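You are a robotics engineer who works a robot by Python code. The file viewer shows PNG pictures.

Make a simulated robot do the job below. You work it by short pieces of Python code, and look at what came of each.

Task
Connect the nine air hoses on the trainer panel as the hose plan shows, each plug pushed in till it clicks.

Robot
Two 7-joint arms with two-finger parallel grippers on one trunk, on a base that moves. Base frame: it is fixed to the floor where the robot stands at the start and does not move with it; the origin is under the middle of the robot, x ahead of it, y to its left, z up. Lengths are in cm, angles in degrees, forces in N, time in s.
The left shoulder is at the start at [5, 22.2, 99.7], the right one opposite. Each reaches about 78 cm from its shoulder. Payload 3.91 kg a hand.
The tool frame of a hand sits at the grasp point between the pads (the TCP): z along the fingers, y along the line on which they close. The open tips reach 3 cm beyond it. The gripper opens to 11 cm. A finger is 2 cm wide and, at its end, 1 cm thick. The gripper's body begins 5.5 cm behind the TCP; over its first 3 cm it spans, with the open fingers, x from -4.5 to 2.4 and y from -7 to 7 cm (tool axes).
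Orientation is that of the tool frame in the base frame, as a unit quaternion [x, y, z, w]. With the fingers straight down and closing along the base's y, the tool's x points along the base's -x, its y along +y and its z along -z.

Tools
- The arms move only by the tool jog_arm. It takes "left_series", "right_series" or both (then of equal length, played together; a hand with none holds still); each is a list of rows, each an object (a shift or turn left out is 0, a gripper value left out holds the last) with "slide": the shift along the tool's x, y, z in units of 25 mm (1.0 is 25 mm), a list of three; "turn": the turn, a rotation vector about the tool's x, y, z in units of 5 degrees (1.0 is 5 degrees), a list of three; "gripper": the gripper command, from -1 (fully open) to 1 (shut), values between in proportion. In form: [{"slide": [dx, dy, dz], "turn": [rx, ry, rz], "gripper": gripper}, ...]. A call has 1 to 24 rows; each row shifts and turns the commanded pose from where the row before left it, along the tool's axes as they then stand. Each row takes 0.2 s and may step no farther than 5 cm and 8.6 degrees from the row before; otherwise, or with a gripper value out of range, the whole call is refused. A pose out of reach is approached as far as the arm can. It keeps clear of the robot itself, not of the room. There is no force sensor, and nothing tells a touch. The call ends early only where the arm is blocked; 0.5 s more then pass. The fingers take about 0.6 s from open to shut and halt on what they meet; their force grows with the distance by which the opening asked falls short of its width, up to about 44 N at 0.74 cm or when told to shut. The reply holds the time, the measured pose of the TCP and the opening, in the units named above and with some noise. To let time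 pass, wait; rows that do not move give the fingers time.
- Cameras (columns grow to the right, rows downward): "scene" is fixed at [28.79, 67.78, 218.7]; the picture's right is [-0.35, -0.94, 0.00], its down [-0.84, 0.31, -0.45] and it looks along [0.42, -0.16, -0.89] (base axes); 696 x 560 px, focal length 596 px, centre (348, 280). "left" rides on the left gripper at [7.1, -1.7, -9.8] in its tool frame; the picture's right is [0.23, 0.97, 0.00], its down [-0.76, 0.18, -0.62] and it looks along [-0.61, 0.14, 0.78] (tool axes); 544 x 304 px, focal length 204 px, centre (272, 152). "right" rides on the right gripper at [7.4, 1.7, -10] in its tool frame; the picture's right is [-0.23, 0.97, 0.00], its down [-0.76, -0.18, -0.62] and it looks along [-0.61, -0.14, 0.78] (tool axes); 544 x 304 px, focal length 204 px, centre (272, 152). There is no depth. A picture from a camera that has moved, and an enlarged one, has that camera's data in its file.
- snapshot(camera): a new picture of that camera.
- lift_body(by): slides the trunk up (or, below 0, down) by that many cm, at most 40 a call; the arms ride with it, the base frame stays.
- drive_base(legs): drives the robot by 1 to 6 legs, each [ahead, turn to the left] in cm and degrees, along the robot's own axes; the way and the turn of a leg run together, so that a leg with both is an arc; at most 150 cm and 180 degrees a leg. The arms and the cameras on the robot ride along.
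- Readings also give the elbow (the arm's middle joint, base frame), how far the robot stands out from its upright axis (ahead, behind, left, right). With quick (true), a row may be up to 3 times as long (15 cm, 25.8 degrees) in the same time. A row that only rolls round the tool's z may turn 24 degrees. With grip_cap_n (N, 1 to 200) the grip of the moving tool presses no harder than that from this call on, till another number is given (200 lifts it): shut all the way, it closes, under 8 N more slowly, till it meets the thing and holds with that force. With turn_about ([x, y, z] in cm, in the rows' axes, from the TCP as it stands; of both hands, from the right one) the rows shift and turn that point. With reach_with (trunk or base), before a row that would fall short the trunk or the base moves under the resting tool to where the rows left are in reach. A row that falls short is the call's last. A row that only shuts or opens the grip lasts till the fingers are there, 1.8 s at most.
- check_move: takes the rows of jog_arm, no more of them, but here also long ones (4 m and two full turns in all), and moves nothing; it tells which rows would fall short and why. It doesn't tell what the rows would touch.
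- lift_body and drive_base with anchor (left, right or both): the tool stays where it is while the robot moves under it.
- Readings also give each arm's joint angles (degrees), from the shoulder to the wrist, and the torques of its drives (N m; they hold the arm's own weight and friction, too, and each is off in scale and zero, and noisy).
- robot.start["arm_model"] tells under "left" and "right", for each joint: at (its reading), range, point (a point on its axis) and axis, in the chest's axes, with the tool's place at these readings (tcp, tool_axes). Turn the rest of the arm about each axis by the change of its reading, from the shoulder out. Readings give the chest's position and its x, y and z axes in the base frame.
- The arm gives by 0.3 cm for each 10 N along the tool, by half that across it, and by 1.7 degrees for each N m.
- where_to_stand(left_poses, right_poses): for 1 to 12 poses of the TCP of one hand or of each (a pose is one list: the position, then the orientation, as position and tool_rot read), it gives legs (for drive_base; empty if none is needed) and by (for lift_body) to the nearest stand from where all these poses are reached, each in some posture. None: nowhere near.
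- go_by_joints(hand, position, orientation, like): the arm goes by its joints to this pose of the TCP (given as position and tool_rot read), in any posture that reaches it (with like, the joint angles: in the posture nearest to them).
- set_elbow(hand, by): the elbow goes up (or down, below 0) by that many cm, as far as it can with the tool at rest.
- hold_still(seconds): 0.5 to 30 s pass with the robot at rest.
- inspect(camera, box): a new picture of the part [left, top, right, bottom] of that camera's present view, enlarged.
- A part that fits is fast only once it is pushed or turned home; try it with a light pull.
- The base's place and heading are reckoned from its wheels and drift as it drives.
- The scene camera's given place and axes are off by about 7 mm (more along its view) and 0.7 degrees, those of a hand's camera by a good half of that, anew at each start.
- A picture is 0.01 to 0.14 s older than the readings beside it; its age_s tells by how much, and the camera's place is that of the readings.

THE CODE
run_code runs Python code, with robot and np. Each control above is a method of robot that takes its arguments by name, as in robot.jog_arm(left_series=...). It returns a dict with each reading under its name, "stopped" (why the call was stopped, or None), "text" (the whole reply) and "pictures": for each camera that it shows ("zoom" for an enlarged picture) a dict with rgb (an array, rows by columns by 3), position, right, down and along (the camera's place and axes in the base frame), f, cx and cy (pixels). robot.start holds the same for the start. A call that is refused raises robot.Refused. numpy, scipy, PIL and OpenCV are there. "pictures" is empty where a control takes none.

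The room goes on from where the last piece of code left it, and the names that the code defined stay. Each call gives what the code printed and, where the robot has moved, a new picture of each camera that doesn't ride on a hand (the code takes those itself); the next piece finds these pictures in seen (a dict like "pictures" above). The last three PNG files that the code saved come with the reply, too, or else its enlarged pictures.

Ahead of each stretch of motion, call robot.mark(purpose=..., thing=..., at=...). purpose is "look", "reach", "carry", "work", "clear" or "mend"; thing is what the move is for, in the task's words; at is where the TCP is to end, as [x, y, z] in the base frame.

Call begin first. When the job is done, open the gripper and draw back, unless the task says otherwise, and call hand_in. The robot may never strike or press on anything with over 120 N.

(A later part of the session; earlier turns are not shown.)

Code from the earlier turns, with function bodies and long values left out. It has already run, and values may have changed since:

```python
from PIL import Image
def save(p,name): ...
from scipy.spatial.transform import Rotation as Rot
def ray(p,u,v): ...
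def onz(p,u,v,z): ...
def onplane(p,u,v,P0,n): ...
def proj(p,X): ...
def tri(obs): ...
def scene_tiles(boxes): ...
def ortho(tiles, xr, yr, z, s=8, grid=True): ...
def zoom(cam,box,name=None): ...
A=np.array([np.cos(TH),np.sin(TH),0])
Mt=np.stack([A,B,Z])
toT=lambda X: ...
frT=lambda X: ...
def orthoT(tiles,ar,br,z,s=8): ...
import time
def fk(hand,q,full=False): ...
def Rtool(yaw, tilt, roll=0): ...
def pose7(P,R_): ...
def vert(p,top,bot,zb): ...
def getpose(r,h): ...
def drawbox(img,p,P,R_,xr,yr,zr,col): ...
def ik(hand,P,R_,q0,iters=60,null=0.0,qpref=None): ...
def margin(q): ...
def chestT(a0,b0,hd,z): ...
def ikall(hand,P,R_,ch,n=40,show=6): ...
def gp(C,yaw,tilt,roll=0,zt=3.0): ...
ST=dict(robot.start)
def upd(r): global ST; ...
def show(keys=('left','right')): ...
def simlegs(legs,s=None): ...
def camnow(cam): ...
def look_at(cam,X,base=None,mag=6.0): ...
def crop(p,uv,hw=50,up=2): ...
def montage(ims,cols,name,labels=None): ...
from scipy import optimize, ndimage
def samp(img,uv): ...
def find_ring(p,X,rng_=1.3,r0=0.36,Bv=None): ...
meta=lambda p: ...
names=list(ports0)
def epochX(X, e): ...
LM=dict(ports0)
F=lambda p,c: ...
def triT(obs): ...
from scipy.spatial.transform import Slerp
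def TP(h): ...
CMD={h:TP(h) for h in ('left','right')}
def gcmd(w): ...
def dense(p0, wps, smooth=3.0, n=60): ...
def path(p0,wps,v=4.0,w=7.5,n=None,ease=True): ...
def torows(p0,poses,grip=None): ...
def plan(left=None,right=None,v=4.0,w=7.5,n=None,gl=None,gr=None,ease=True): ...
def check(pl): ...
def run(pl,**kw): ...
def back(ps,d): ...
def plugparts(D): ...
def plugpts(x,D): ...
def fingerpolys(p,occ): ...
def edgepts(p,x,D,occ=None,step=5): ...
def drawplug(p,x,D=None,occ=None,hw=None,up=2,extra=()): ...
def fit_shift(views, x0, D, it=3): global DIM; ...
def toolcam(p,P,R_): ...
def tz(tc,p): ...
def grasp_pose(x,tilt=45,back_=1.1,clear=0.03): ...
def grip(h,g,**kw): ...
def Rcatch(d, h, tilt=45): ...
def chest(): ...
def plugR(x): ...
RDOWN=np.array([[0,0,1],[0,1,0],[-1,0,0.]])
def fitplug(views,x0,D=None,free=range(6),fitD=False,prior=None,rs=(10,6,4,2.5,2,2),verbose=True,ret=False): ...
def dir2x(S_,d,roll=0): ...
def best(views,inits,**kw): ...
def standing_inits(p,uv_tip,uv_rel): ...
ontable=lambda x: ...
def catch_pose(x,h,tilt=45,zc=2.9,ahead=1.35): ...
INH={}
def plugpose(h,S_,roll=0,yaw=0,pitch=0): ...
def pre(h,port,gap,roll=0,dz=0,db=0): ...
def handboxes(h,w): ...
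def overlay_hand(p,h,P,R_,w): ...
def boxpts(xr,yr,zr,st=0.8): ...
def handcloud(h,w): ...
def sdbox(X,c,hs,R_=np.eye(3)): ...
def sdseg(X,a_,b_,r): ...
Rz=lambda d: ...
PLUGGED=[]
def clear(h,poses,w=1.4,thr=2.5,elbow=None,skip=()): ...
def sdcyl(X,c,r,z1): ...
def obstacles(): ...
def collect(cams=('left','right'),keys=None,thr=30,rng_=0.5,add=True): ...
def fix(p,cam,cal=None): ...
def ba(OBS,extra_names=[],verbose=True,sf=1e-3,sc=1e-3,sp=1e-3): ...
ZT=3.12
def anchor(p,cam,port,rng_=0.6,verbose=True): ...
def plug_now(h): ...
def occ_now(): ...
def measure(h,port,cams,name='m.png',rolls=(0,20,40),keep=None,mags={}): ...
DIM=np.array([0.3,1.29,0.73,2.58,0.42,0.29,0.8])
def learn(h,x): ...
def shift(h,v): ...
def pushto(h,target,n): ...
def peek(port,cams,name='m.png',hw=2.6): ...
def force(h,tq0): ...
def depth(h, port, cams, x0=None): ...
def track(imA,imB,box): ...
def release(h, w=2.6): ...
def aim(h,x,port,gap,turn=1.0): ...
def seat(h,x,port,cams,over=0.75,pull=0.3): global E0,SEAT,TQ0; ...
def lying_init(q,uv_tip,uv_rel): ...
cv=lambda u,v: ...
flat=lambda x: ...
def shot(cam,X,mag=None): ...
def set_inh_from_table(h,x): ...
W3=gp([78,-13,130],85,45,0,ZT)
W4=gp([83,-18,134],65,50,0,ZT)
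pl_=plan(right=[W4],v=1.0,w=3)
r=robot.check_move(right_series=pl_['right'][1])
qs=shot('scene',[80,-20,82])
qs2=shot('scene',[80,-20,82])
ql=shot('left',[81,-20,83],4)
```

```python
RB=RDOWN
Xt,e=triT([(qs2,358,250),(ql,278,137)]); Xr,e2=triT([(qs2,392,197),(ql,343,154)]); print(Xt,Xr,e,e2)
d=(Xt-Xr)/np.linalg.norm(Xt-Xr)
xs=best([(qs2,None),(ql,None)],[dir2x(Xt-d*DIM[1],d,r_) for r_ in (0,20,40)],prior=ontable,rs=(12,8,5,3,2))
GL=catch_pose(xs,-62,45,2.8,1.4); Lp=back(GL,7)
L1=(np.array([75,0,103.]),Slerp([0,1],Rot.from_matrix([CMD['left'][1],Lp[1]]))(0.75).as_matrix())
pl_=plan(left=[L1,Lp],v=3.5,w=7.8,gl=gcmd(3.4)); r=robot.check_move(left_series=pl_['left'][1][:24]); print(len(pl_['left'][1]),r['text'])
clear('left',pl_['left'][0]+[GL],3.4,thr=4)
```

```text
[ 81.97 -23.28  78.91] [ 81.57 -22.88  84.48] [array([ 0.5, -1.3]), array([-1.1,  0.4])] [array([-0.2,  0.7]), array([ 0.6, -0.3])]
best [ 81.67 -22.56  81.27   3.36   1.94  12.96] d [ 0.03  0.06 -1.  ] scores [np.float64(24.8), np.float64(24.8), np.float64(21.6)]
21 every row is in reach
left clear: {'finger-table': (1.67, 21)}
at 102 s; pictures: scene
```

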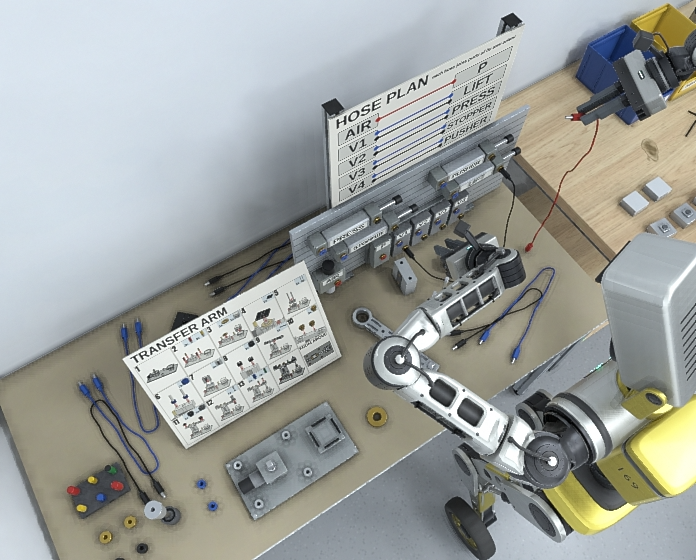

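```python
robot.mark(purpose='reach',thing='second plug of the red hose',at=frT(GL[0]).tolist())
run(pl_)
def refit_standing(h,x,use_scene=True):
    occ=occ_now(); q=shot(h,x[:3]-plugR(x)[:,0]*0.8)
    x1=best([(q,occ)],[x+[0,0,0,0,0,r_] for r_ in (0,20,40)],prior=ontable,rs=(14,10,6,4,3,2))
    return x1,drawplug(q,x1,None,occ)
xs2,im=refit_standing('left',xs); Image.fromarray(im).save('k.png')
```

```text
left err [ 0.16 -0.08  0.12] [-0.12 -0.08 -0.07] open 3.41 q [ 63.   2. -81.  89.  43. -58.  24.] elb [ 66.  22. 101.]
best [ 81.61 -22.66  81.28   1.57   4.04  66.23] d [ 0.07  0.03 -1.  ] scores [np.float64(32.6), np.float64(32.4), np.float64(32.4)]
at 106 s; pictures: scene, k.png
```

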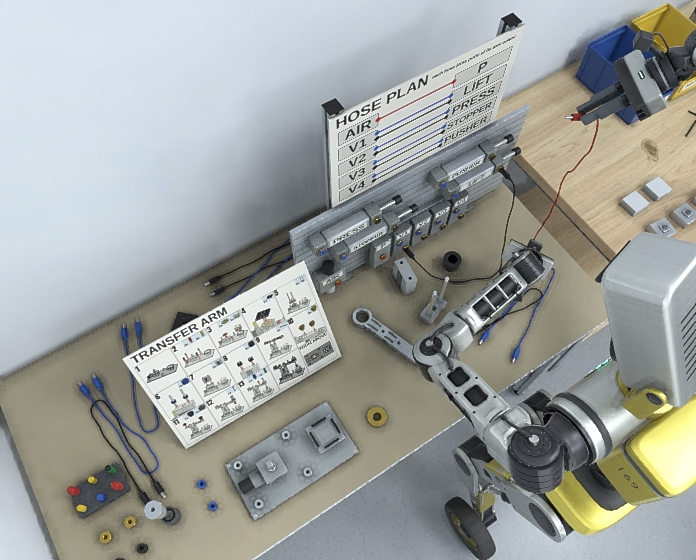

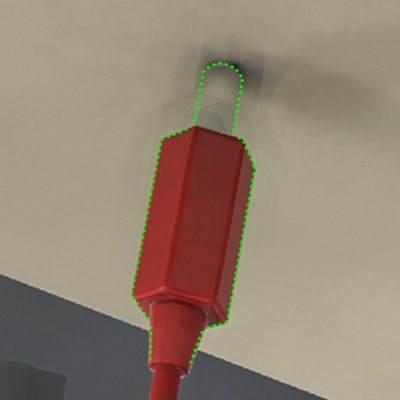

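```python
def take_standing(h,x,hd,tilt=45,zc=2.8,ahead=1.4):
    Gc=catch_pose(x,hd,tilt,zc,ahead); run(plan(**{h:[back(Gc,3),Gc]},v=2.2)); grip(h,1.0)
    INH[h]=(Gc[1].T@(x[:3]-Gc[0]),Gc[1].T@plugR(x)[:,0])
take_standing('left',xs2,-62)
def inhand(h,cams,pitches=(0,),name='m.png',rolls=(0,20,40)):
    global RB
    S_,d=plug_now(h); occ=occ_now(); views=[(shot(c,S_),occ) for c in cams]; P,R_=TP(h); inits=[]
    RB=R_@np.array([[.7071,0,-.7071],[0,1,0],[.7071,0,.7071]])
    for pt in pitches:
        Rp=Rot.from_rotvec(R_[:,1]*np.radians(pt)).as_matrix(); piv=S_-d*1.7
        inits+=[dir2x(piv+Rp@d*1.7,Rp@d,r_) for r_ in rolls]
    mid=lambda x:[(R_.T@(x[:3]-P))[1]/0.08,(R_.T@plugR(x)[:,0])[1]/0.02]
    x=best(views,inits,rs=(16,12,8,5,3,2,2),prior=mid); s=R_.T@(x[:3]-P); dd=R_.T@plugR(x)[:,0]; print('in tool',s,dd,'tilt',np.degrees(np.arctan2(dd[2],dd[0])))
    montage([drawplug(v[0],x,None,occ) for v in views],len(views),name); RB=np.eye(3)
    return s*[1,0,1],dd*[1,0,1]
ih=inhand('right',['right','scene'],pitches=(0,10,20))
```

```text
left err [ 0.3  -0.13 -0.16] [ 0.17 -0.15  0.04] open 3.41 q [ 58.  -6. -84.  71.  39. -46.  20.] elb [ 65.  18. 100.]
left opening 1.33
best [ 83.63 -16.51 134.13   0.65   2.22  48.54] d [0.43 0.9  0.05] scores [np.float64(26.7), np.float64(26.7), np.float64(21.5), np.float64(21.4), np.float64(21.3), np.float64(21.2), np.float64(17.9), np.float64(17.8), np.float64(16.4)]
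in tool [1.02 0.02 4.15] [0.68 0.01 0.73] tilt 47.22312956686381
at 109 s; pictures: scene, m.png
```

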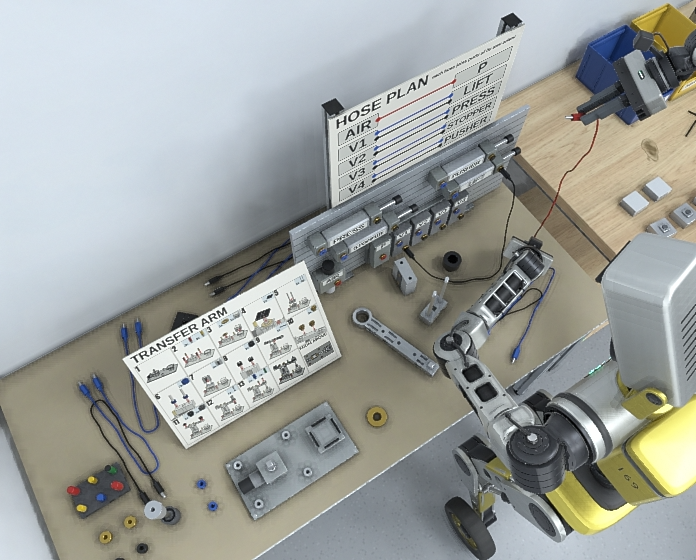

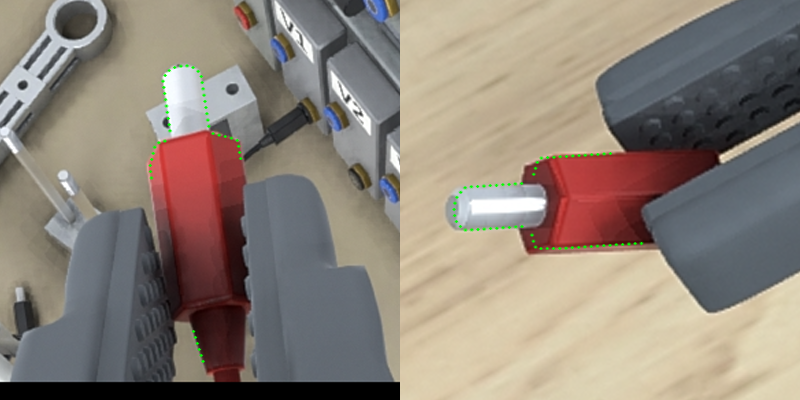

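```python
INH['right']=ih
kq=F(zoom('scene',[430,390,610,540],'k.png'),'scene')
sq=F(camnow('scene'),'scene')
print('edge',toT(onz(sq,616,315,80)),toT(onz(sq,256,557,80)))
```

```text
edge [ 55.07 -29.84  80.  ] [55.54 74.47 80.  ]
at 109 s; pictures: k.png
```

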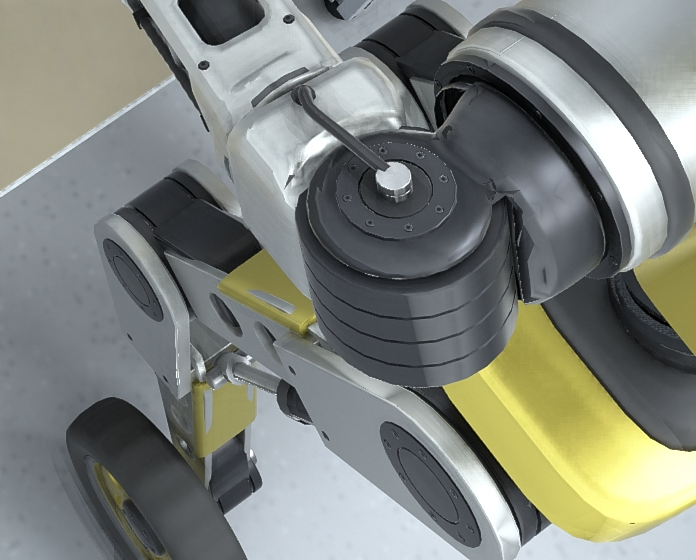

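```python
for z in (35,40,45,50,55,60): print(z,'Lout',toT(onz(kq,98,222,z)),'Lin',toT(onz(kq,192,160,z)),'Rout',toT(onz(kq,432,0,z)),'Rin',toT(onz(kq,352,45,z)),'kneeC',toT(onz(kq,132,278,z)))
for z in (60,65,70,75): print(z,'hip',toT(onz(kq,425,485,z)),'thigh',toT(onz(kq,262,252,z)))
print('wheel',toT(onz(kq,140,530,12)),toT(onz(kq,100,400,12)))
```

```text
35 Lout [53.64 14.33 35.  ] Lin [53.44  4.78 35.  ] Rout [ 53.03 -20.83  35.  ] Rin [ 53.72 -12.57  35.  ] kneeC [48.64 14.71 35.  ]
40 Lout [53.32 15.58 40.  ] Lin [53.13  6.29 40.  ] Rout [ 52.72 -18.63  40.  ] Rin [ 53.4  -10.59  40.  ] kneeC [48.45 15.95 40.  ]
45 Lout [53.   16.83 45.  ] Lin [52.81  7.79 45.  ] Rout [ 52.42 -16.43  45.  ] Rin [53.07 -8.61 45.  ] kneeC [48.27 17.19 45.  ]
50 Lout [52.68 18.08 50.  ] Lin [52.49  9.3  50.  ] Rout [ 52.12 -14.23  50.  ] Rin [52.75 -6.64 50.  ] kneeC [48.08 18.43 50.  ]
55 Lout [52.35 19.33 55.  ] Lin [52.18 10.81 55.  ] Rout [ 51.81 -12.03  55.  ] Rin [52.43 -4.66 55.  ] kneeC [47.89 19.67 55.  ]
60 Lout [52.03 20.58 60.  ] Lin [51.86 12.32 60.  ] Rout [51.51 -9.83 60.  ] Rin [52.1  -2.68 60.  ] kneeC [47.71 20.9  60.  ]
60 hip [26.44 12.63 60.  ] thigh [44.19 12.17 60.  ]
65 hip [26.92 14.12 65.  ] thigh [44.11 13.68 65.  ]
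70 hip [27.4  15.62 70.  ] thigh [44.04 15.2  70.  ]
75 hip [27.88 17.12 75.  ] thigh [43.96 16.71 75.  ]
wheel [32.4  21.33 12.  ] [42.73 17.79 12.  ]
at 109 s; pictures: none, as the robot has not moved
```

```python
ODO=[np.eye(3),np.zeros(3)]   # world = R@odometry + t (base axes)
def F(p,cam):
    q=fix(p,cam)
    if cam!='scene':
        q['position']=ODO[0]@q['position']+ODO[1]
        for k in('right','down','along'): q[k]=ODO[0]@q[k]
    return q
def TP(h):
    P,R_=getpose(ST,h); return toT(ODO[0]@P+ODO[1]),Mt@ODO[0]@R_
def chest(): return toT(ODO[0]@np.array(ST['chest position'])+ODO[1]), Mt@ODO[0]@np.array(ST['chest axes']).T
def elbow(h): return toT(ODO[0]@np.array(ST[h+'_elbow'])+ODO[1])
def mark(purpose,thing,P): robot.mark(purpose=purpose,thing=thing,at=(ODO[0].T@(frT(P)-ODO[1])).round(1).tolist())
def basepose():
    x,y,h=ST['robot x, y, heading']; return toT(ODO[0]@np.array([x,y,0])+ODO[1]), Mt@ODO[0]@Rz(h)
def drive(legs,**kw):
    b0=basepose(); r=upd(robot.drive_base(legs=legs,**kw)); b1=basepose()
    for h in CMD: CMD[h]=TP(h)
    print('base',b1[0][:2],round(np.degrees(np.arctan2(b1[1][1,0],b1[1][0,0])),1),'out',ST['stands out']); return r
def okay(pl):
    n=len(next(iter(pl.values()))[1]); r=robot.check_move(**{h+'_series':x[1][:24] for h,x in pl.items()}); ok='every row' in r['text']
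    if not ok or n>24: print(n,r['text'])
    return ok
L1=shift('left',[-1,3,8]); L2=plugpose('left',[80,10,126],-25,-15)
R2=plugpose('right',[83,-10,127],0,-5)
pl_=plan(left=[L1,L2],right=[R2],v=3.5,w=7.5); print(okay(pl_),len(pl_['left'][1])); clear('left',pl_['left'][0],thr=4)
print([round(float(np.linalg.norm(a_[0]-b_[0]))) for a_,b_ in zip(pl_['left'][0],pl_['right'][0])])
ch=chestT(34.5,0.9,22,114.8)
ikall('right',*pre('right','P',0,-22),ch,show=3); print(); ikall('left',*pre('left','AIR',0,0),ch,show=3);
clear('right',[pre('right','P',g,-22) for g in (1.0,0.35,-1.29)],2.0,thr=3); clear('left',[pre('left','AIR',g,0) for g in (1.5,0.35,-1.29)],2.6,thr=3)
```

```text
True 21
left clear: {'finger-table': (3.27, 0)}
[50, 46, 43, 40, 38, 36, 34, 32, 30, 28, 26, 24, 23, 22, 21, 20, 20, 20, 20, 21, 22]
   [  89.    4. -115.   71. -131.   87.   90.] m 27 elb [ 75.  -7. 113.]
   [  77.    8.  -96.   71.   32.  -95. -100.] m 20 elb [ 75.  -9. 108.]
   [  78.    8.  -98.   71. -147.   95.   81.] m 17 elb [ 75.  -9. 108.]

   [  80.   18.  -96.   71.   50.  -43. -129.] m 41 elb [ 55.  41. 110.]
   [  89.   15. -112.   71.   55.  -36. -120.] m 35 elb [ 56.  40. 114.]
   [  71.   18.  -82.   71.   44.  -50. -137.] m 35 elb [ 54.  40. 106.]
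right clear: {'finger-block': (0.79, 0), 'finger-ports': (0.69, 2), 'body-pin1': (1.44, 0), 'wrist-pin1': (2.22, 0), 'finger-panel': (1.68, 2)}
left clear: {'finger-ports': (0.56, 2), 'finger-panel': (1.37, 2), 'body-sheet': (2.44, 2)}
at 109 s; pictures: scene
```

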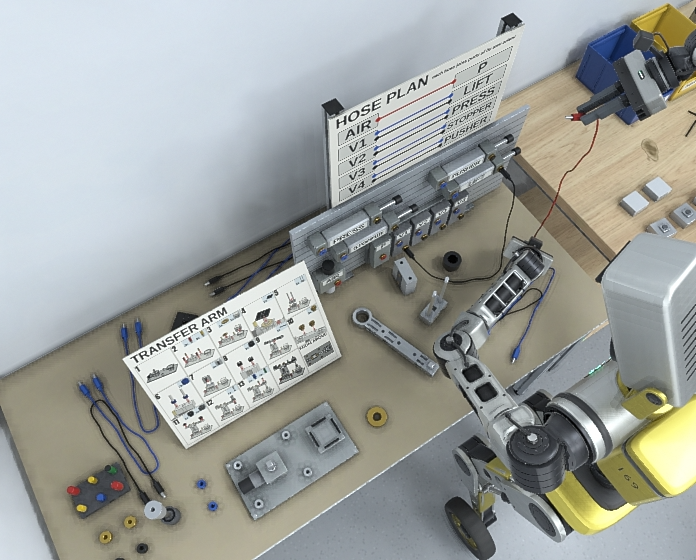

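```python
mark('carry','red hose to AIR and P',pre('left','AIR',0)[0])
run(pl_)
drive([[0,18]])
print(plug_now('left')[0],plug_now('right')[0])
def reloc(cams=('left','right'),rng_=1.0,yaw=True):
    ob=[]
    for cam in cams:
        base=camnow(cam); fb=F(base,cam)
        for k in names:
            if k in PLUGGED: continue
            X=frT(LM[k]); v=X-fb['position']
            if (v/np.linalg.norm(v))@A<0.25 or v@fb['along']<3: continue
            uv=proj(fb,X)
            if not(8<uv[0]<536 and 8<uv[1]<190): continue
            o,d=ray(base,*uv); q=F(look_at(cam,o+d*20,base,6),cam)
            uv,s,r_,C=find_ring(q,X,rng_,0.385)
            if s>30 and abs(r_-0.385)<0.03: ob.append((cam,k,q,uv))
    c=frT([97.3,5,0])
    def res(v):
        Rm=Rz(v[2]); out=[]
        for cam,k,q,uv in ob:
            o,d=ray(q,*uv); o=Rm@(o-c)+c+[v[0],v[1],0]+(v[3:6] if cam=='left' else v[6:9]); d=Rm@d; w=frT(LM[k])-o; out+=list((w-d*(w@d))/0.03)
        return np.r_[out,v[:2]/2,v[2]/(1.0 if yaw else 0.01),v[3:]/0.1]
    o=optimize.least_squares(res,np.zeros(9),loss='soft_l1'); v=o.x
    print('reloc',[(c_[0],k) for c_,k,_,_ in ob],toT([v[0],v[1],0])[:2],round(v[2],2),v[3:],'rms',round(float(np.sqrt((o.fun**2).mean())),2))
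    if len(ob)>=2:
        Rm=Rz(v[2]); t=c-Rm@c+[v[0],v[1],0]; ODO[1]=Rm@ODO[1]+t; ODO[0]=Rm@ODO[0]
        for h in CMD: CMD[h]=(toT(Rm@frT(CMD[h][0])+t),Mt@Rm@Mt.T@CMD[h][1])
reloc()
a4=camnow('left'); b4=camnow('right'); Image.fromarray(np.hstack([a4['rgb'],b4['rgb']])).save('k.png')
```

```text
left err [0.2  0.04 0.04] [ 0.07 -0.09  0.03] open 1.33 q [ 112.   46.  -62.  111.   94.  -82. -112.] elb [ 59.  43. 123.]
right err [ 0.    0.04 -0.04] [-0.23 -0.49 -0.06] open 1.32 q [ 152.   29. -109.  103.  -81.   79.   74.] elb [ 53. -34. 138.]
base [34.4   1.14] 18.4 out [47.7, 29.3, 49.6, 41.5]
[ 74.91  23.83 126.02] [ 84.05   6.04 127.03]
reloc [('l', 'AIR'), ('l', 'P'), ('l', 'PRESSk'), ('l', 'STOPb'), ('l', 'STOPk'), ('l', 'V1b'), ('l', 'V2b'), ('l', 'V3b'), ('l', 'V3k'), ('l', 'PUSHb'), ('l', 'PUSHk'), ('l', 'LIFTb'), ('r', 'PRESSb'), ('r', 'PRESSk'), ('r', 'STOPb'), ('r', 'STOPk'), ('r', 'V2b'), ('r', 'V2k'), ('r', 'V3b'), ('r', 'V3k'), ('r', 'V4b'), ('r', 'V4k'), ('r', 'PUSHb'), ('r', 'PUSHk'), ('r', 'LIFTb')] [-0.01 -0.2 ] -0.22 [-0.05  0.08  0.02  0.05 -0.08  0.12] rms 0.31
at 115 s; pictures: scene, k.png
```

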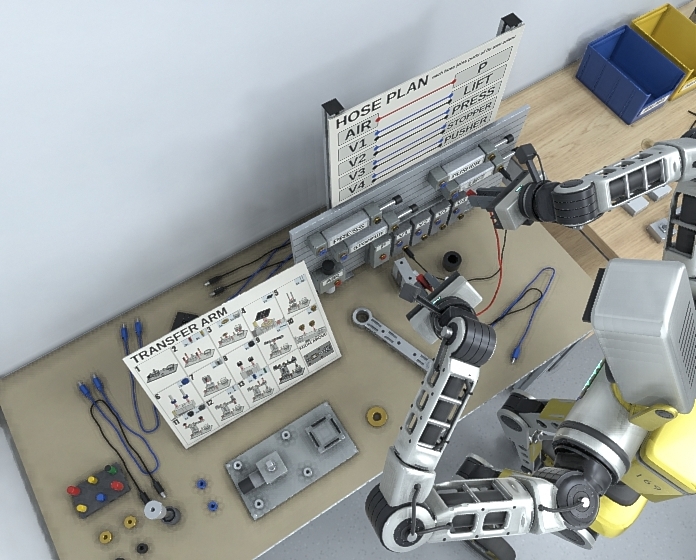

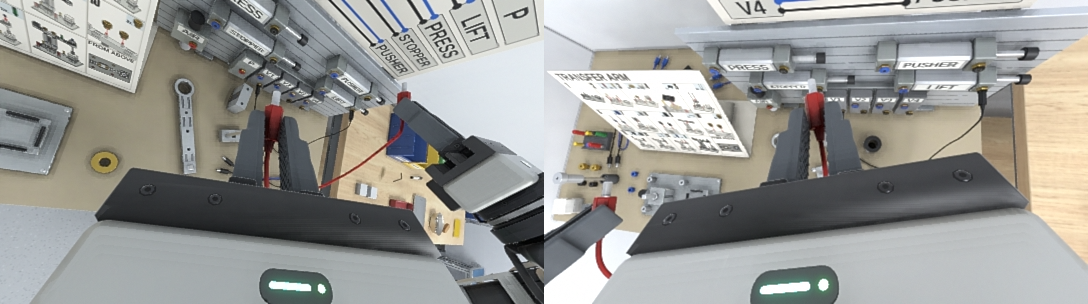

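```python
ih2=inhand('right',['right','left'],name='m.png')
bk1=shot('right',[113,48,81],3.5); bk2=shot('right',[108,80,81],4)
Image.fromarray(np.vstack([bk1['rgb'],bk2['rgb']])).resize((1088,1216),Image.LANCZOS).save('k.png')
```

```text
best [ 84.15   6.09 126.99   0.33   0.19  56.22] d [0.97 0.23 0.04] scores [np.float64(27.9), np.float64(27.8), np.float64(27.8)]
in tool [ 1.1  -0.16  4.29] [0.7  0.01 0.71] tilt 45.18680446799479
at 115 s; pictures: m.png, k.png
```

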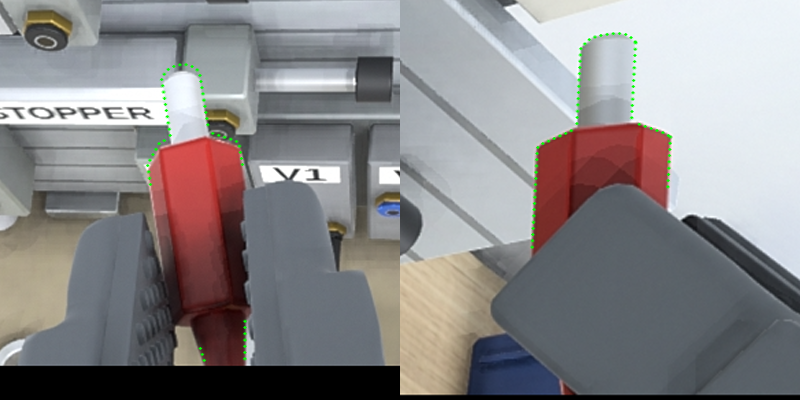

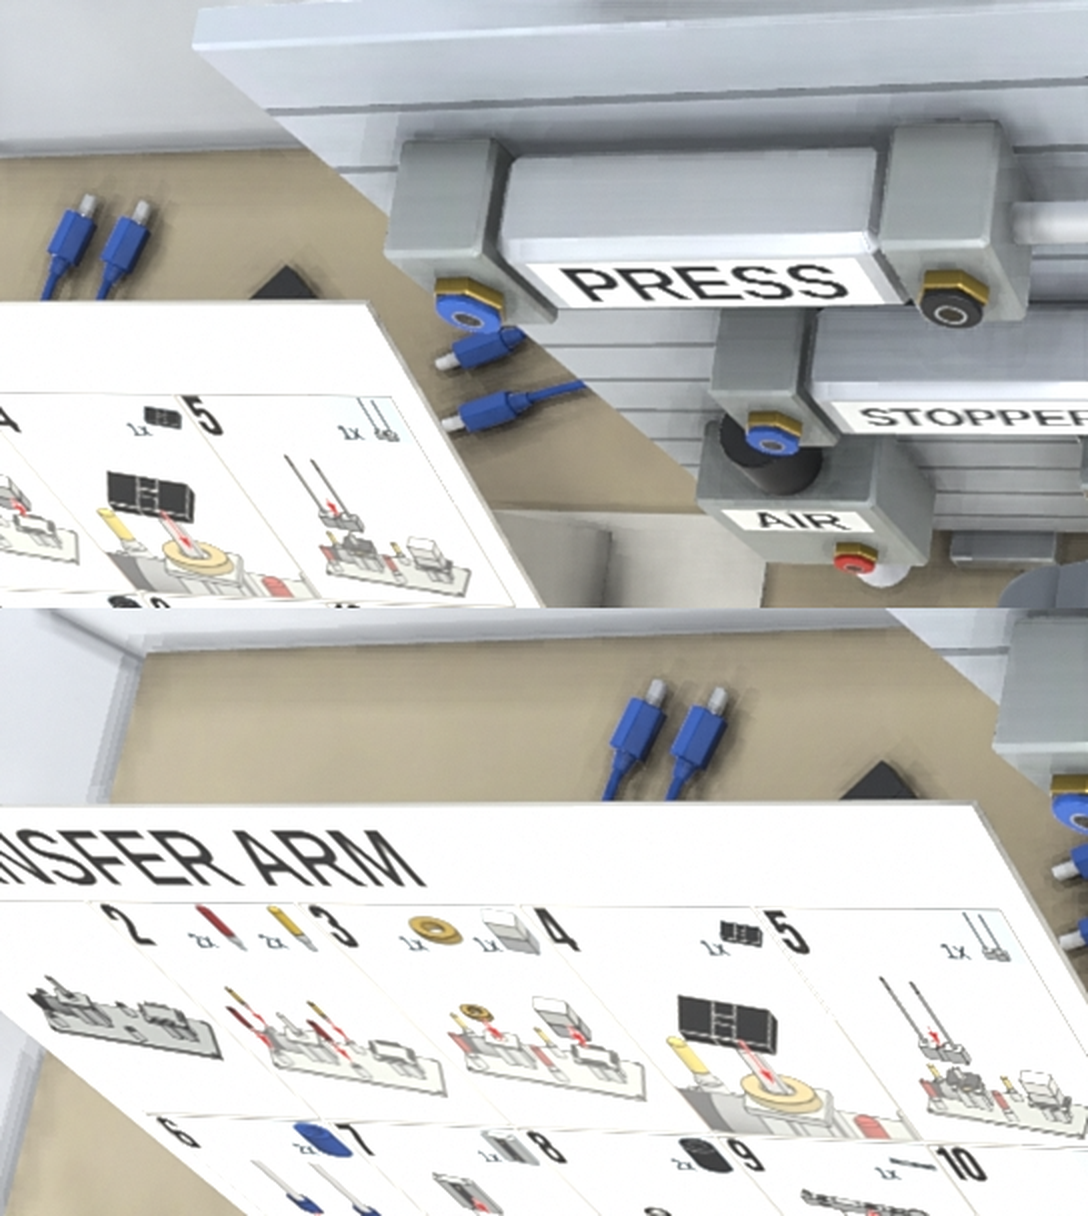

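```python
INH['right']=(np.array([1.05,0,4.18]),np.array([.7071,0,.7071]))
Lp=pre('left','AIR',1.3,0)
L1=plugpose('left',[85,28,116],-5); L2=plugpose('left',[92,27.3,96],0)
R1=plugpose('right',[88,13,125],0,5); R2=plugpose('right',[90,14.5,116],-5); R3=plugpose('right',[91,14,104],-5)
pl_=plan(left=[L1,L2,Lp],right=[R1,R2,R3],v=3.0); print(okay(pl_),len(pl_['left'][1]))
clear('left',pl_['left'][0],thr=3,elbow=np.array([56,41,112.])); clear('right',pl_['right'][0],thr=4)
from scipy.spatial import cKDTree
def handgap(pl):
    n=len(next(iter(pl.values()))[0]); out=[]
    for i in range(n):
        C=[]
        for h in ('left','right'):
            P,R_=pl[h][0][i] if h in pl else CMD[h]; C.append(np.vstack(list(handcloud(h,1.4).values()))@R_.T+P)
        out.append(round(float(cKDTree(C[0]).query(C[1][::2])[0].min()),1))
    print('hand gap',out)
handgap(pl_)
```

```text
True 16
left clear: {'finger-ports': (2.98, 15)}
right clear: {}
hand gap [11.6, 10.0, 8.3, 7.1, 6.1, 5.4, 4.9, 4.6, 4.5, 4.9, 4.8, 4.5, 4.4, 4.5, 4.5, 4.5]
at 115 s; pictures: scene
```

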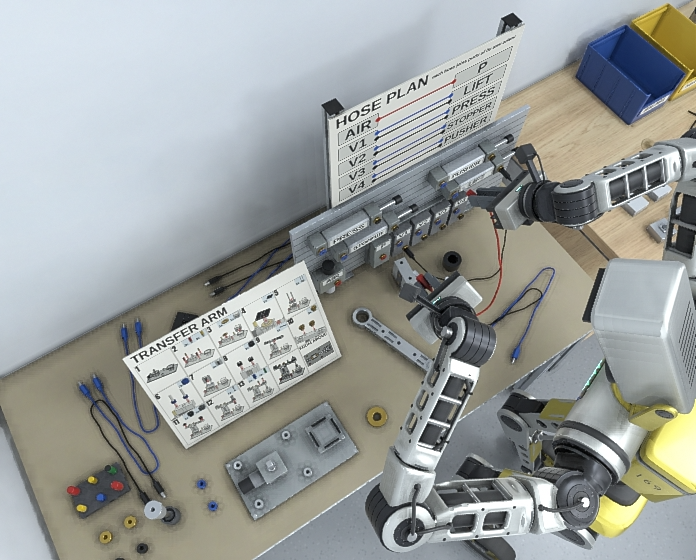

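```python
run(pl_)
RB=np.eye(3)
x,views=measure('left','AIR',['left','right','scene'])
a4=camnow('left'); b4=camnow('right'); Image.fromarray(np.hstack([a4['rgb'],b4['rgb']])).save('k.png')
```

```text
left err [ 0.19  0.17 -0.03] [-0.09  0.19  0.04] open 1.33 q [  76.   26.  -90.   80.   44.  -48. -128.] elb [ 54.  43. 108.]
right err [-0.13  0.09 -0.06] [0.28 0.14 0.37] open 1.32 q [ 127.    2. -127.   91.  -97.   69.  102.] elb [ 69. -10. 132.]
  left ring 63 0.377 shift [-0.1   0.14 -0.07]
  right ring 39 0.383 shift [0.   0.03 0.01]
  scene ring 36 0.389 shift [-0.  0. -0.]
best [94.76 27.41 88.21  0.47 -1.33 66.59] d [ 1.    0.01 -0.02] scores [np.float64(31.6), np.float64(30.9), np.float64(26.4)]
tip-port [-1.27  0.41  0.26] in tool [ 1.11 -0.23  3.45] [ 0.69 -0.01  0.72]
at 119 s; pictures: scene, m.png, k.png
```

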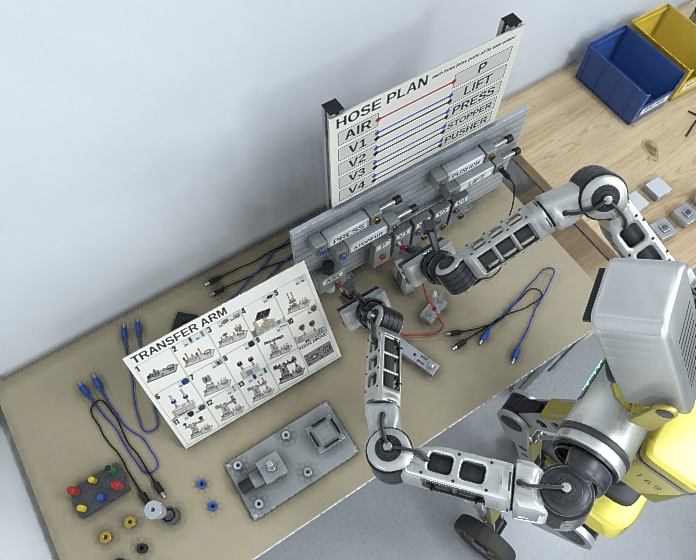

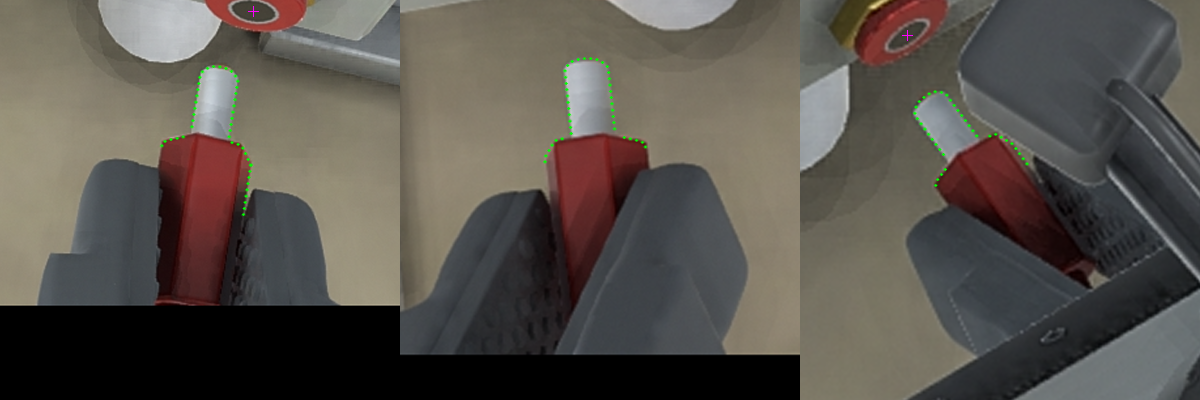

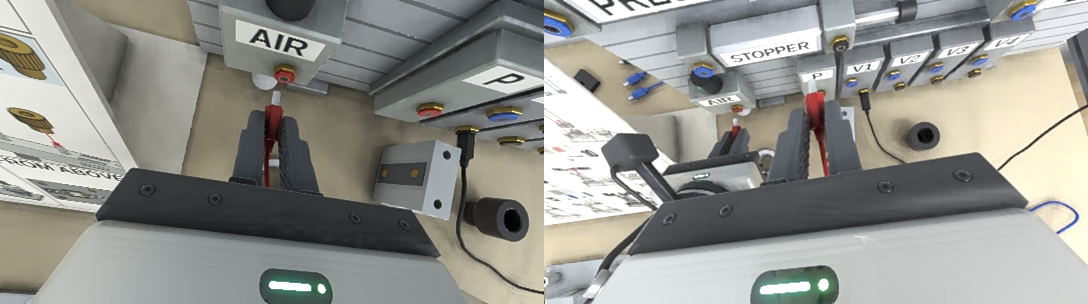

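```python
def finish(h,x,port,cams,thing,turn=0.8,tol=0.11):
    learn(h,x); t1=aim(h,x,port,0.35,turn); mark('work',thing,t1[0]+[1.64,0,0])
    run(plan(**{h:[t1]},n=3))
    x,views=measure(h,port,cams,name='m0.png',rolls=(x[5],))
    e=x[:3]+plugR(x)[:,0]*DIM[1]-LM[port]
    if np.hypot(e[1],e[2])>tol*2 or not -0.6<e[0]<-0.15: print('look first'); return x,False
    ok=seat(h,x,port,cams[:2]); print('latched',ok); return x,ok
x,ok=finish('left',x,'AIR',['left','right'],'red plug into AIR')
vS=zoom('scene',[370,255,486,348],'k.png')
```

```text
left err [ 0.02  0.08 -0.03] [ 0.19 -0.23 -0.03] open 1.33 q [  75.   25.  -90.   78.   42.  -47. -127.] elb [ 54.  42. 108.]
  left ring 51 0.372 shift [-0.12  0.17 -0.08]
  right ring 32 0.383 shift [0.   0.03 0.02]
best [95.63 26.88 87.81  0.03  0.73 67.2 ] d [1.   0.   0.01] scores [np.float64(33.2)]
tip-port [-0.4  -0.13 -0.09] in tool [ 1.1  -0.19  3.63] [ 0.7  -0.01  0.71]
left err [-0.73  0.11 -0.  ] [ 0.18  0.65 -0.08] open 1.33 q [  76.   21.  -90.   72.   46.  -45. -132.] elb [ 56.  41. 108.]
push lag [-0.74  0.03  0.03] F [11.84 -0.    1.14]
left err [ 0.28  0.12 -0.05] [ 0.24 -0.13 -0.13] open 1.33 q [  76.   22.  -90.   73.   45.  -45. -130.] elb [ 56.  41. 108.]
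pull lag [ 0.27  0.04 -0.02] F [-8.42 -0.1   4.32]
latched True
at 122 s; pictures: scene, m0.png, m.png, k.png
```

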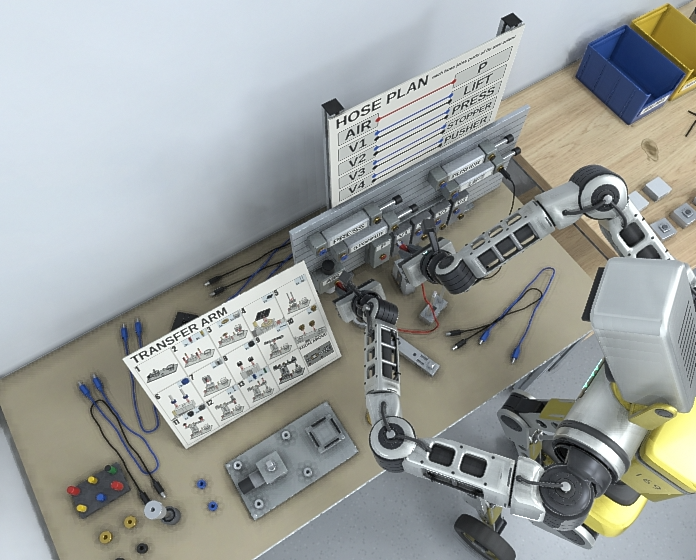

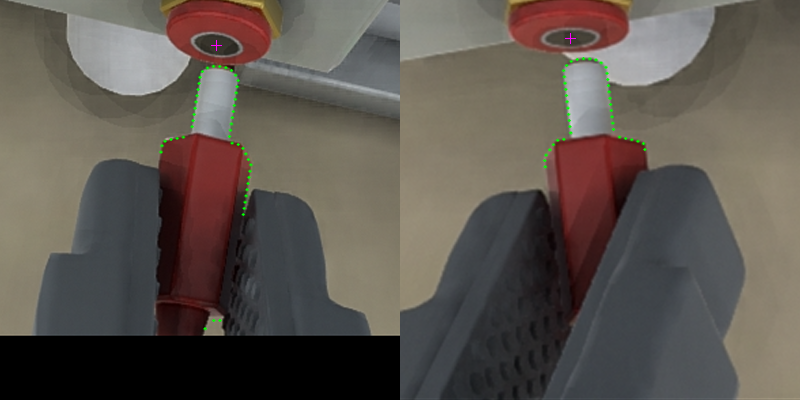

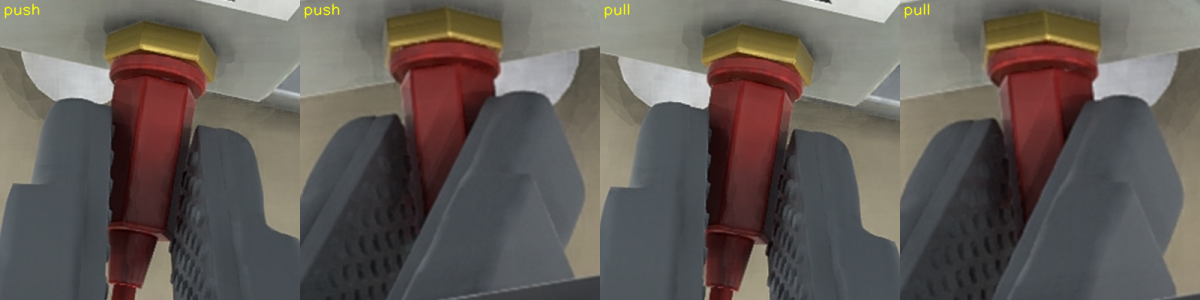

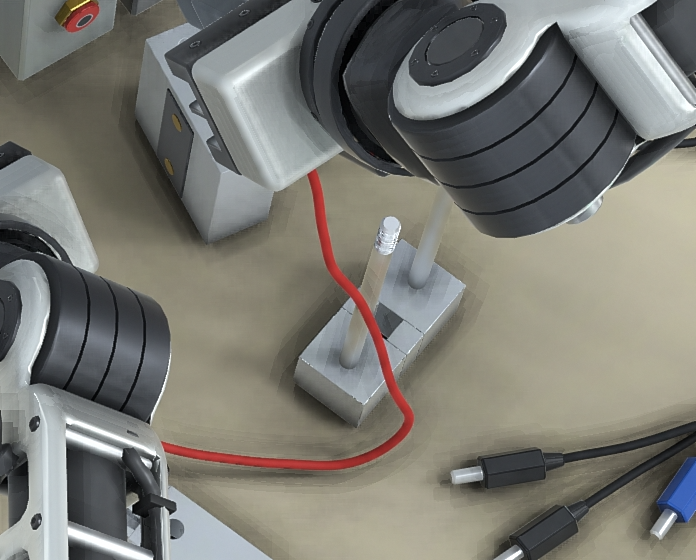

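```python
PLUGGED.append('AIR'); mark('clear','red plug at AIR',[86,32,97])
release('left',2.6)
L1=shift('left',[-2.5,0.5,4]); L2=plugpose('left',[89,30,98],-65)
Rp=pre('right','P',1.0,-24,dz=0.3); R1=plugpose('right',[94.3,13.6,98],-22)
plL=plan(left=[L1,L2],v=3,w=8); clear('left',plL['left'][0],2.6,thr=3)
n=len(plL['left'][1])+4
pl_={'left':(plL['left'][0]+[plL['left'][0][-1]]*4,plL['left'][1]+[{}]*4)}
pr=plan(right=[R1,Rp],n=n-4); pl_['right']=([CMD['right']]*4+pr['right'][0],[{}]*4+pr['right'][1])
print(okay(pl_),n); clear('right',pl_['right'][0],thr=3,elbow=np.array([75,-8,115.])); handgap(pl_)
```

```text
left err [0.01 0.33 0.05] [ 0.2  -0.13 -0.03] open 2.64 q [  76.   22.  -90.   73.   45.  -45. -130.] elb [ 55.  41. 108.]
left clear: {'finger-panel': (2.12, 0), 'finger-ports': (1.29, 0), 'finger-plugAIR': (0.48, 0), 'body-sheet': (2.99, 0)}
True 15
right clear: {'body-pin1': (2.08, 13), 'finger-block': (1.19, 14), 'finger-ports': (3.0, 14)}
hand gap [3.8, 3.5, 5.3, 6.6, 7.0, 7.1, 6.7, 6.9, 7.0, 6.8, 6.0, 5.4, 5.2, 5.3, 5.6]
at 123 s; pictures: scene
```

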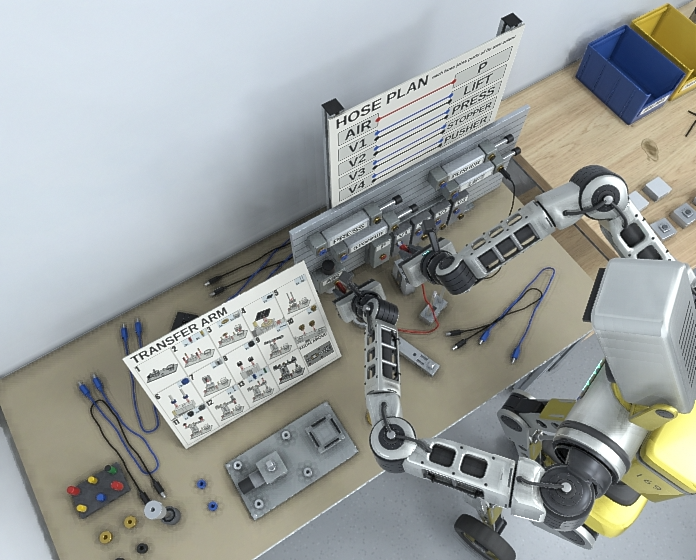

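```python
mark('carry','red plug to P',Rp[0])
run(pl_)
x,views=measure('right','P',['right','left'])
a4=camnow('left'); b4=camnow('right'); Image.fromarray(np.hstack([a4['rgb'],b4['rgb']])).save('k.png')
```

```text
left err [-0.1   0.09  0.1 ] [0.33 0.15 0.31] open 2.64 q [  57.   47.  -61.   86.  120.  -32. -164.] elb [ 43.  49. 104.]
right err [-0.15  0.03  0.04] [ 0.06 -0.17  0.17] open 1.32 q [  95.   -6. -126.   66. -116.   81.   90.] elb [ 73.  -5. 116.]
  right ring 70 0.378 shift [-0.06 -0.06 -0.02]
  left ring 54 0.38 shift [-0.09  0.08 -0.24]
best [95.04 13.77 88.27 -1.02 -2.56 27.45] d [ 1.   -0.02 -0.04] scores [np.float64(24.3), np.float64(24.3), np.float64(22.1)]
tip-port [-0.97  0.22  0.28] in tool [ 1.22 -0.19  4.25] [ 0.67 -0.    0.74]
at 127 s; pictures: scene, m.png, k.png
```

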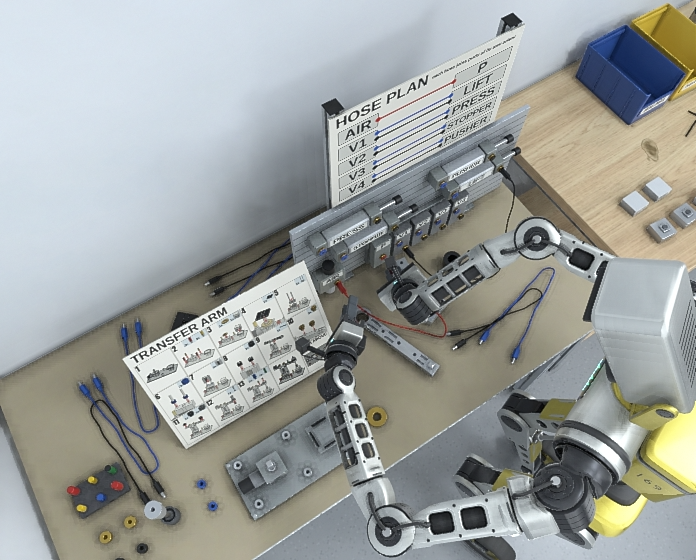

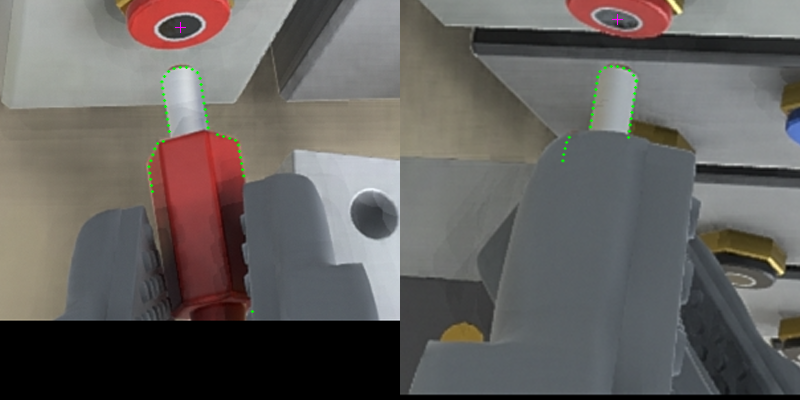

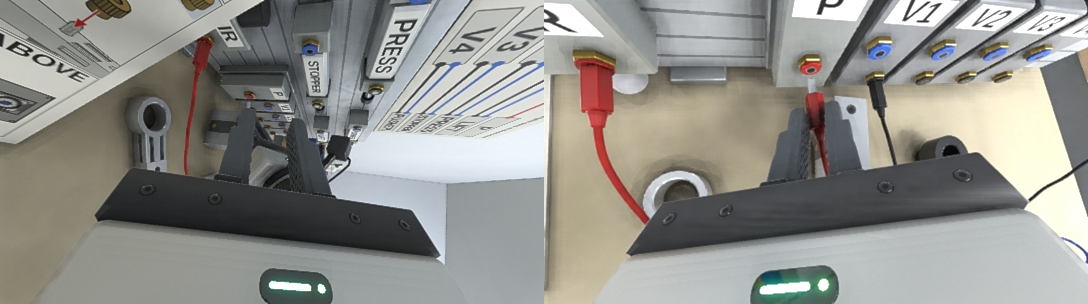

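```python
x,ok=finish('right',x,'P',['right','left'],'red plug into P',turn=0.3)
```

```text
right err [-0.09  0.05  0.08] [ 0.21 -0.12 -0.17] open 1.32 q [  95.   -6. -127.   66. -117.   80.   90.] elb [ 73.  -5. 116.]
  right ring 65 0.38 shift [-0.05  0.08 -0.05]
  left ring 44 0.377 shift [-0.09  0.07 -0.24]
best [95.63 13.46 87.98 -1.1  -1.44 29.87] d [ 1.   -0.02 -0.03] scores [np.float64(26.7)]
tip-port [-0.39 -0.08  0.01] in tool [ 1.11 -0.13  4.22] [0.67 0.   0.74]
right err [-0.74  0.1   0.1 ] [ 0.04  0.54 -0.66] open 1.32 q [  92.   -6. -124.   59. -119.   80.   85.] elb [ 73.  -5. 114.]
push lag [-0.65  0.05  0.02] F [11.58  3.65 -2.41]
right err [ 0.07 -0.05  0.06] [ 0.39 -0.37 -0.03] open 1.32 q [  93.   -5. -124.   62. -120.   80.   87.] elb [ 73.  -6. 115.]
pull lag [ 0.15 -0.1  -0.02] F [-5.26 -1.37  0.58]
latched True
at 130 s; pictures: scene, m0.png, m.png
```

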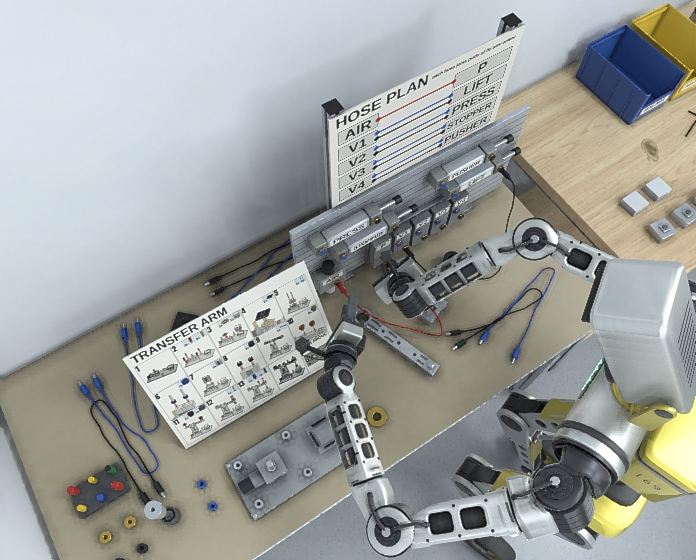

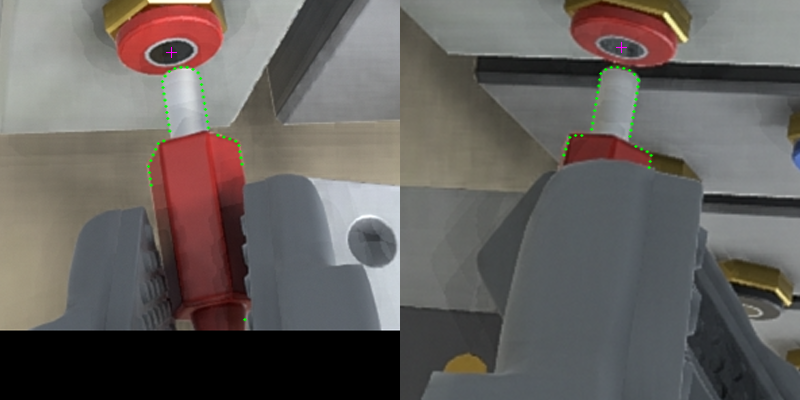

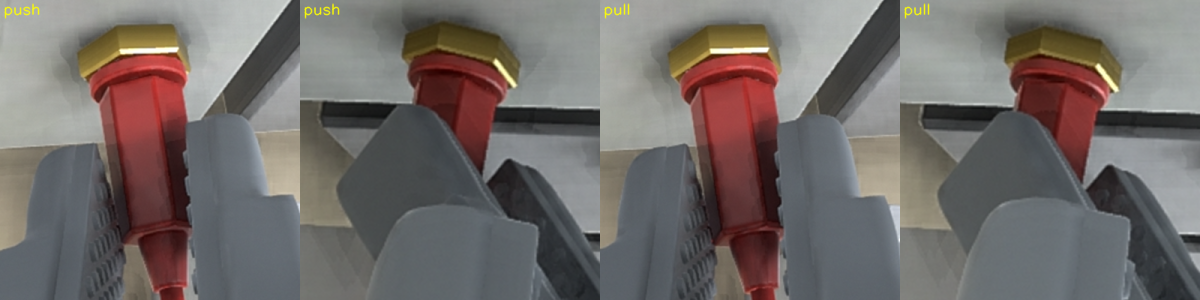

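```python
PLUGGED.append('P')
ps=zoom('scene',[440,262,562,368]); Image.fromarray(ps['rgb']).resize((1392,1120),Image.LANCZOS).save('k.png')
```

```text
at 130 s; pictures: k.png
```

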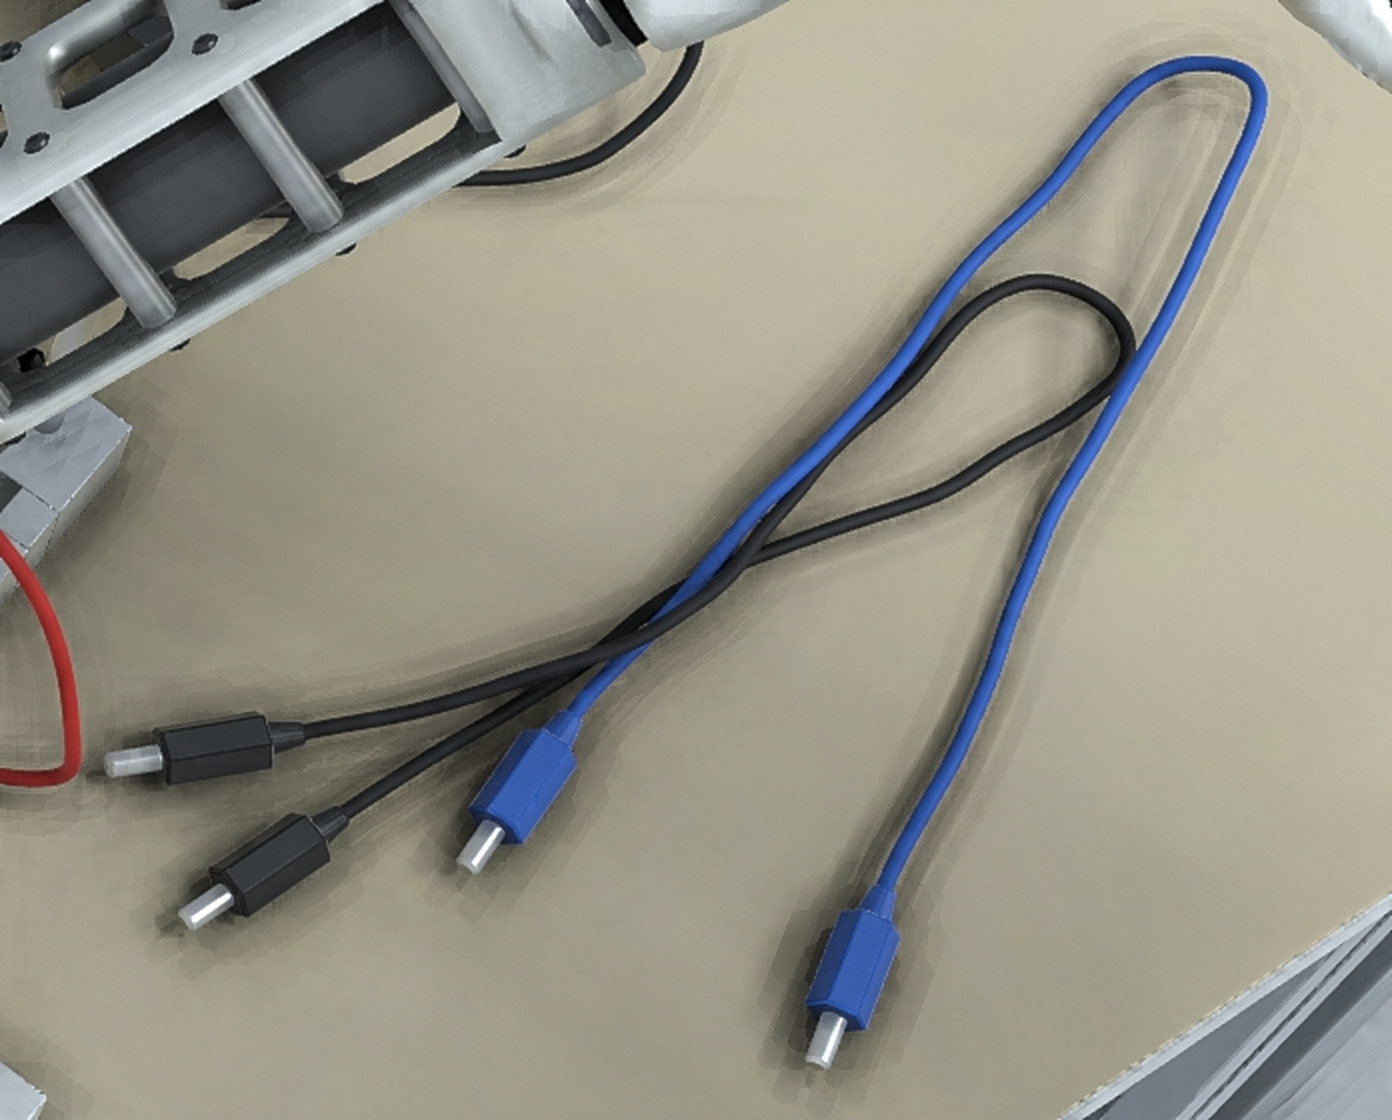

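```python
RB=np.eye(3); q=F(ps,'scene')
xk=best([(q,None)],[lying_init(q,(54,382),(151,367))],prior=flat,rs=(6,4,3,2))
for uv in ((95,458),(236,430),(410,528),(600,32),(520,142),(562,180),(350,295)): print(toT(onz(q,*uv,80.5)))
mark('clear','red plug at P',[88,14,102])
release('right',2.3)
G=grasp_pose(xk,45,1.1,0.03); Rp=back(G,7)
u=Rtool(0,45,-24)@np.array([.7071,0,-.7071])
R1=shift('right',u*3+[-0.7,0,0]); R2=plugpose('right',[91,12,103],-10,10); R3=plugpose('right',[76,3,103],0,65)
L1=plugpose('left',[80,30,104],-60,-10)
pl_=plan(right=[R1,R2,R3,Rp],left=[L1],v=3.5,w=7.5,gr=[gcmd(2.3)]*3+[gcmd(2.7)]*30); print(okay(pl_),len(pl_['right'][1])); clear('right',pl_['right'][0]+[G],2.7,thr=4); handgap(pl_)
```

```text
best [73.73  9.09 80.6  67.28  0.01 -1.95] d [0.39 0.92 0.  ] scores [np.float64(33.6)]
[70.18 10.87 80.5 ]
[67.71  4.44 80.5 ]
[59.56  0.66 80.5 ]
[ 74.51 -24.1   80.5 ]
[ 72.  -16.7  80.5]
[ 69.31 -17.07  80.5 ]
[70.17 -4.46 80.5 ]
right err [-0.12 -0.04  0.03] [-0.18 -0.22  0.1 ] open 2.33 q [  93.   -5. -124.   61. -120.   80.   86.] elb [ 73.  -5. 115.]
True 19
right clear: {'finger-block': (2.58, 0), 'finger-panel': (2.08, 0), 'finger-ports': (1.67, 0), 'finger-plugP': (0.75, 0), 'body-pin1': (3.3, 0), 'finger-table': (0.04, 19), 'finger-pinbase': (3.51, 19)}
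hand gap [4.4, 4.8, 7.1, 9.4, 12.1, 14.7, 16.6, 17.9, 19.2, 20.6, 22.2, 23.9, 25.8, 26.3, 26.5, 27.3, 28.3, 28.0, 28.1]
at 132 s; pictures: scene
```

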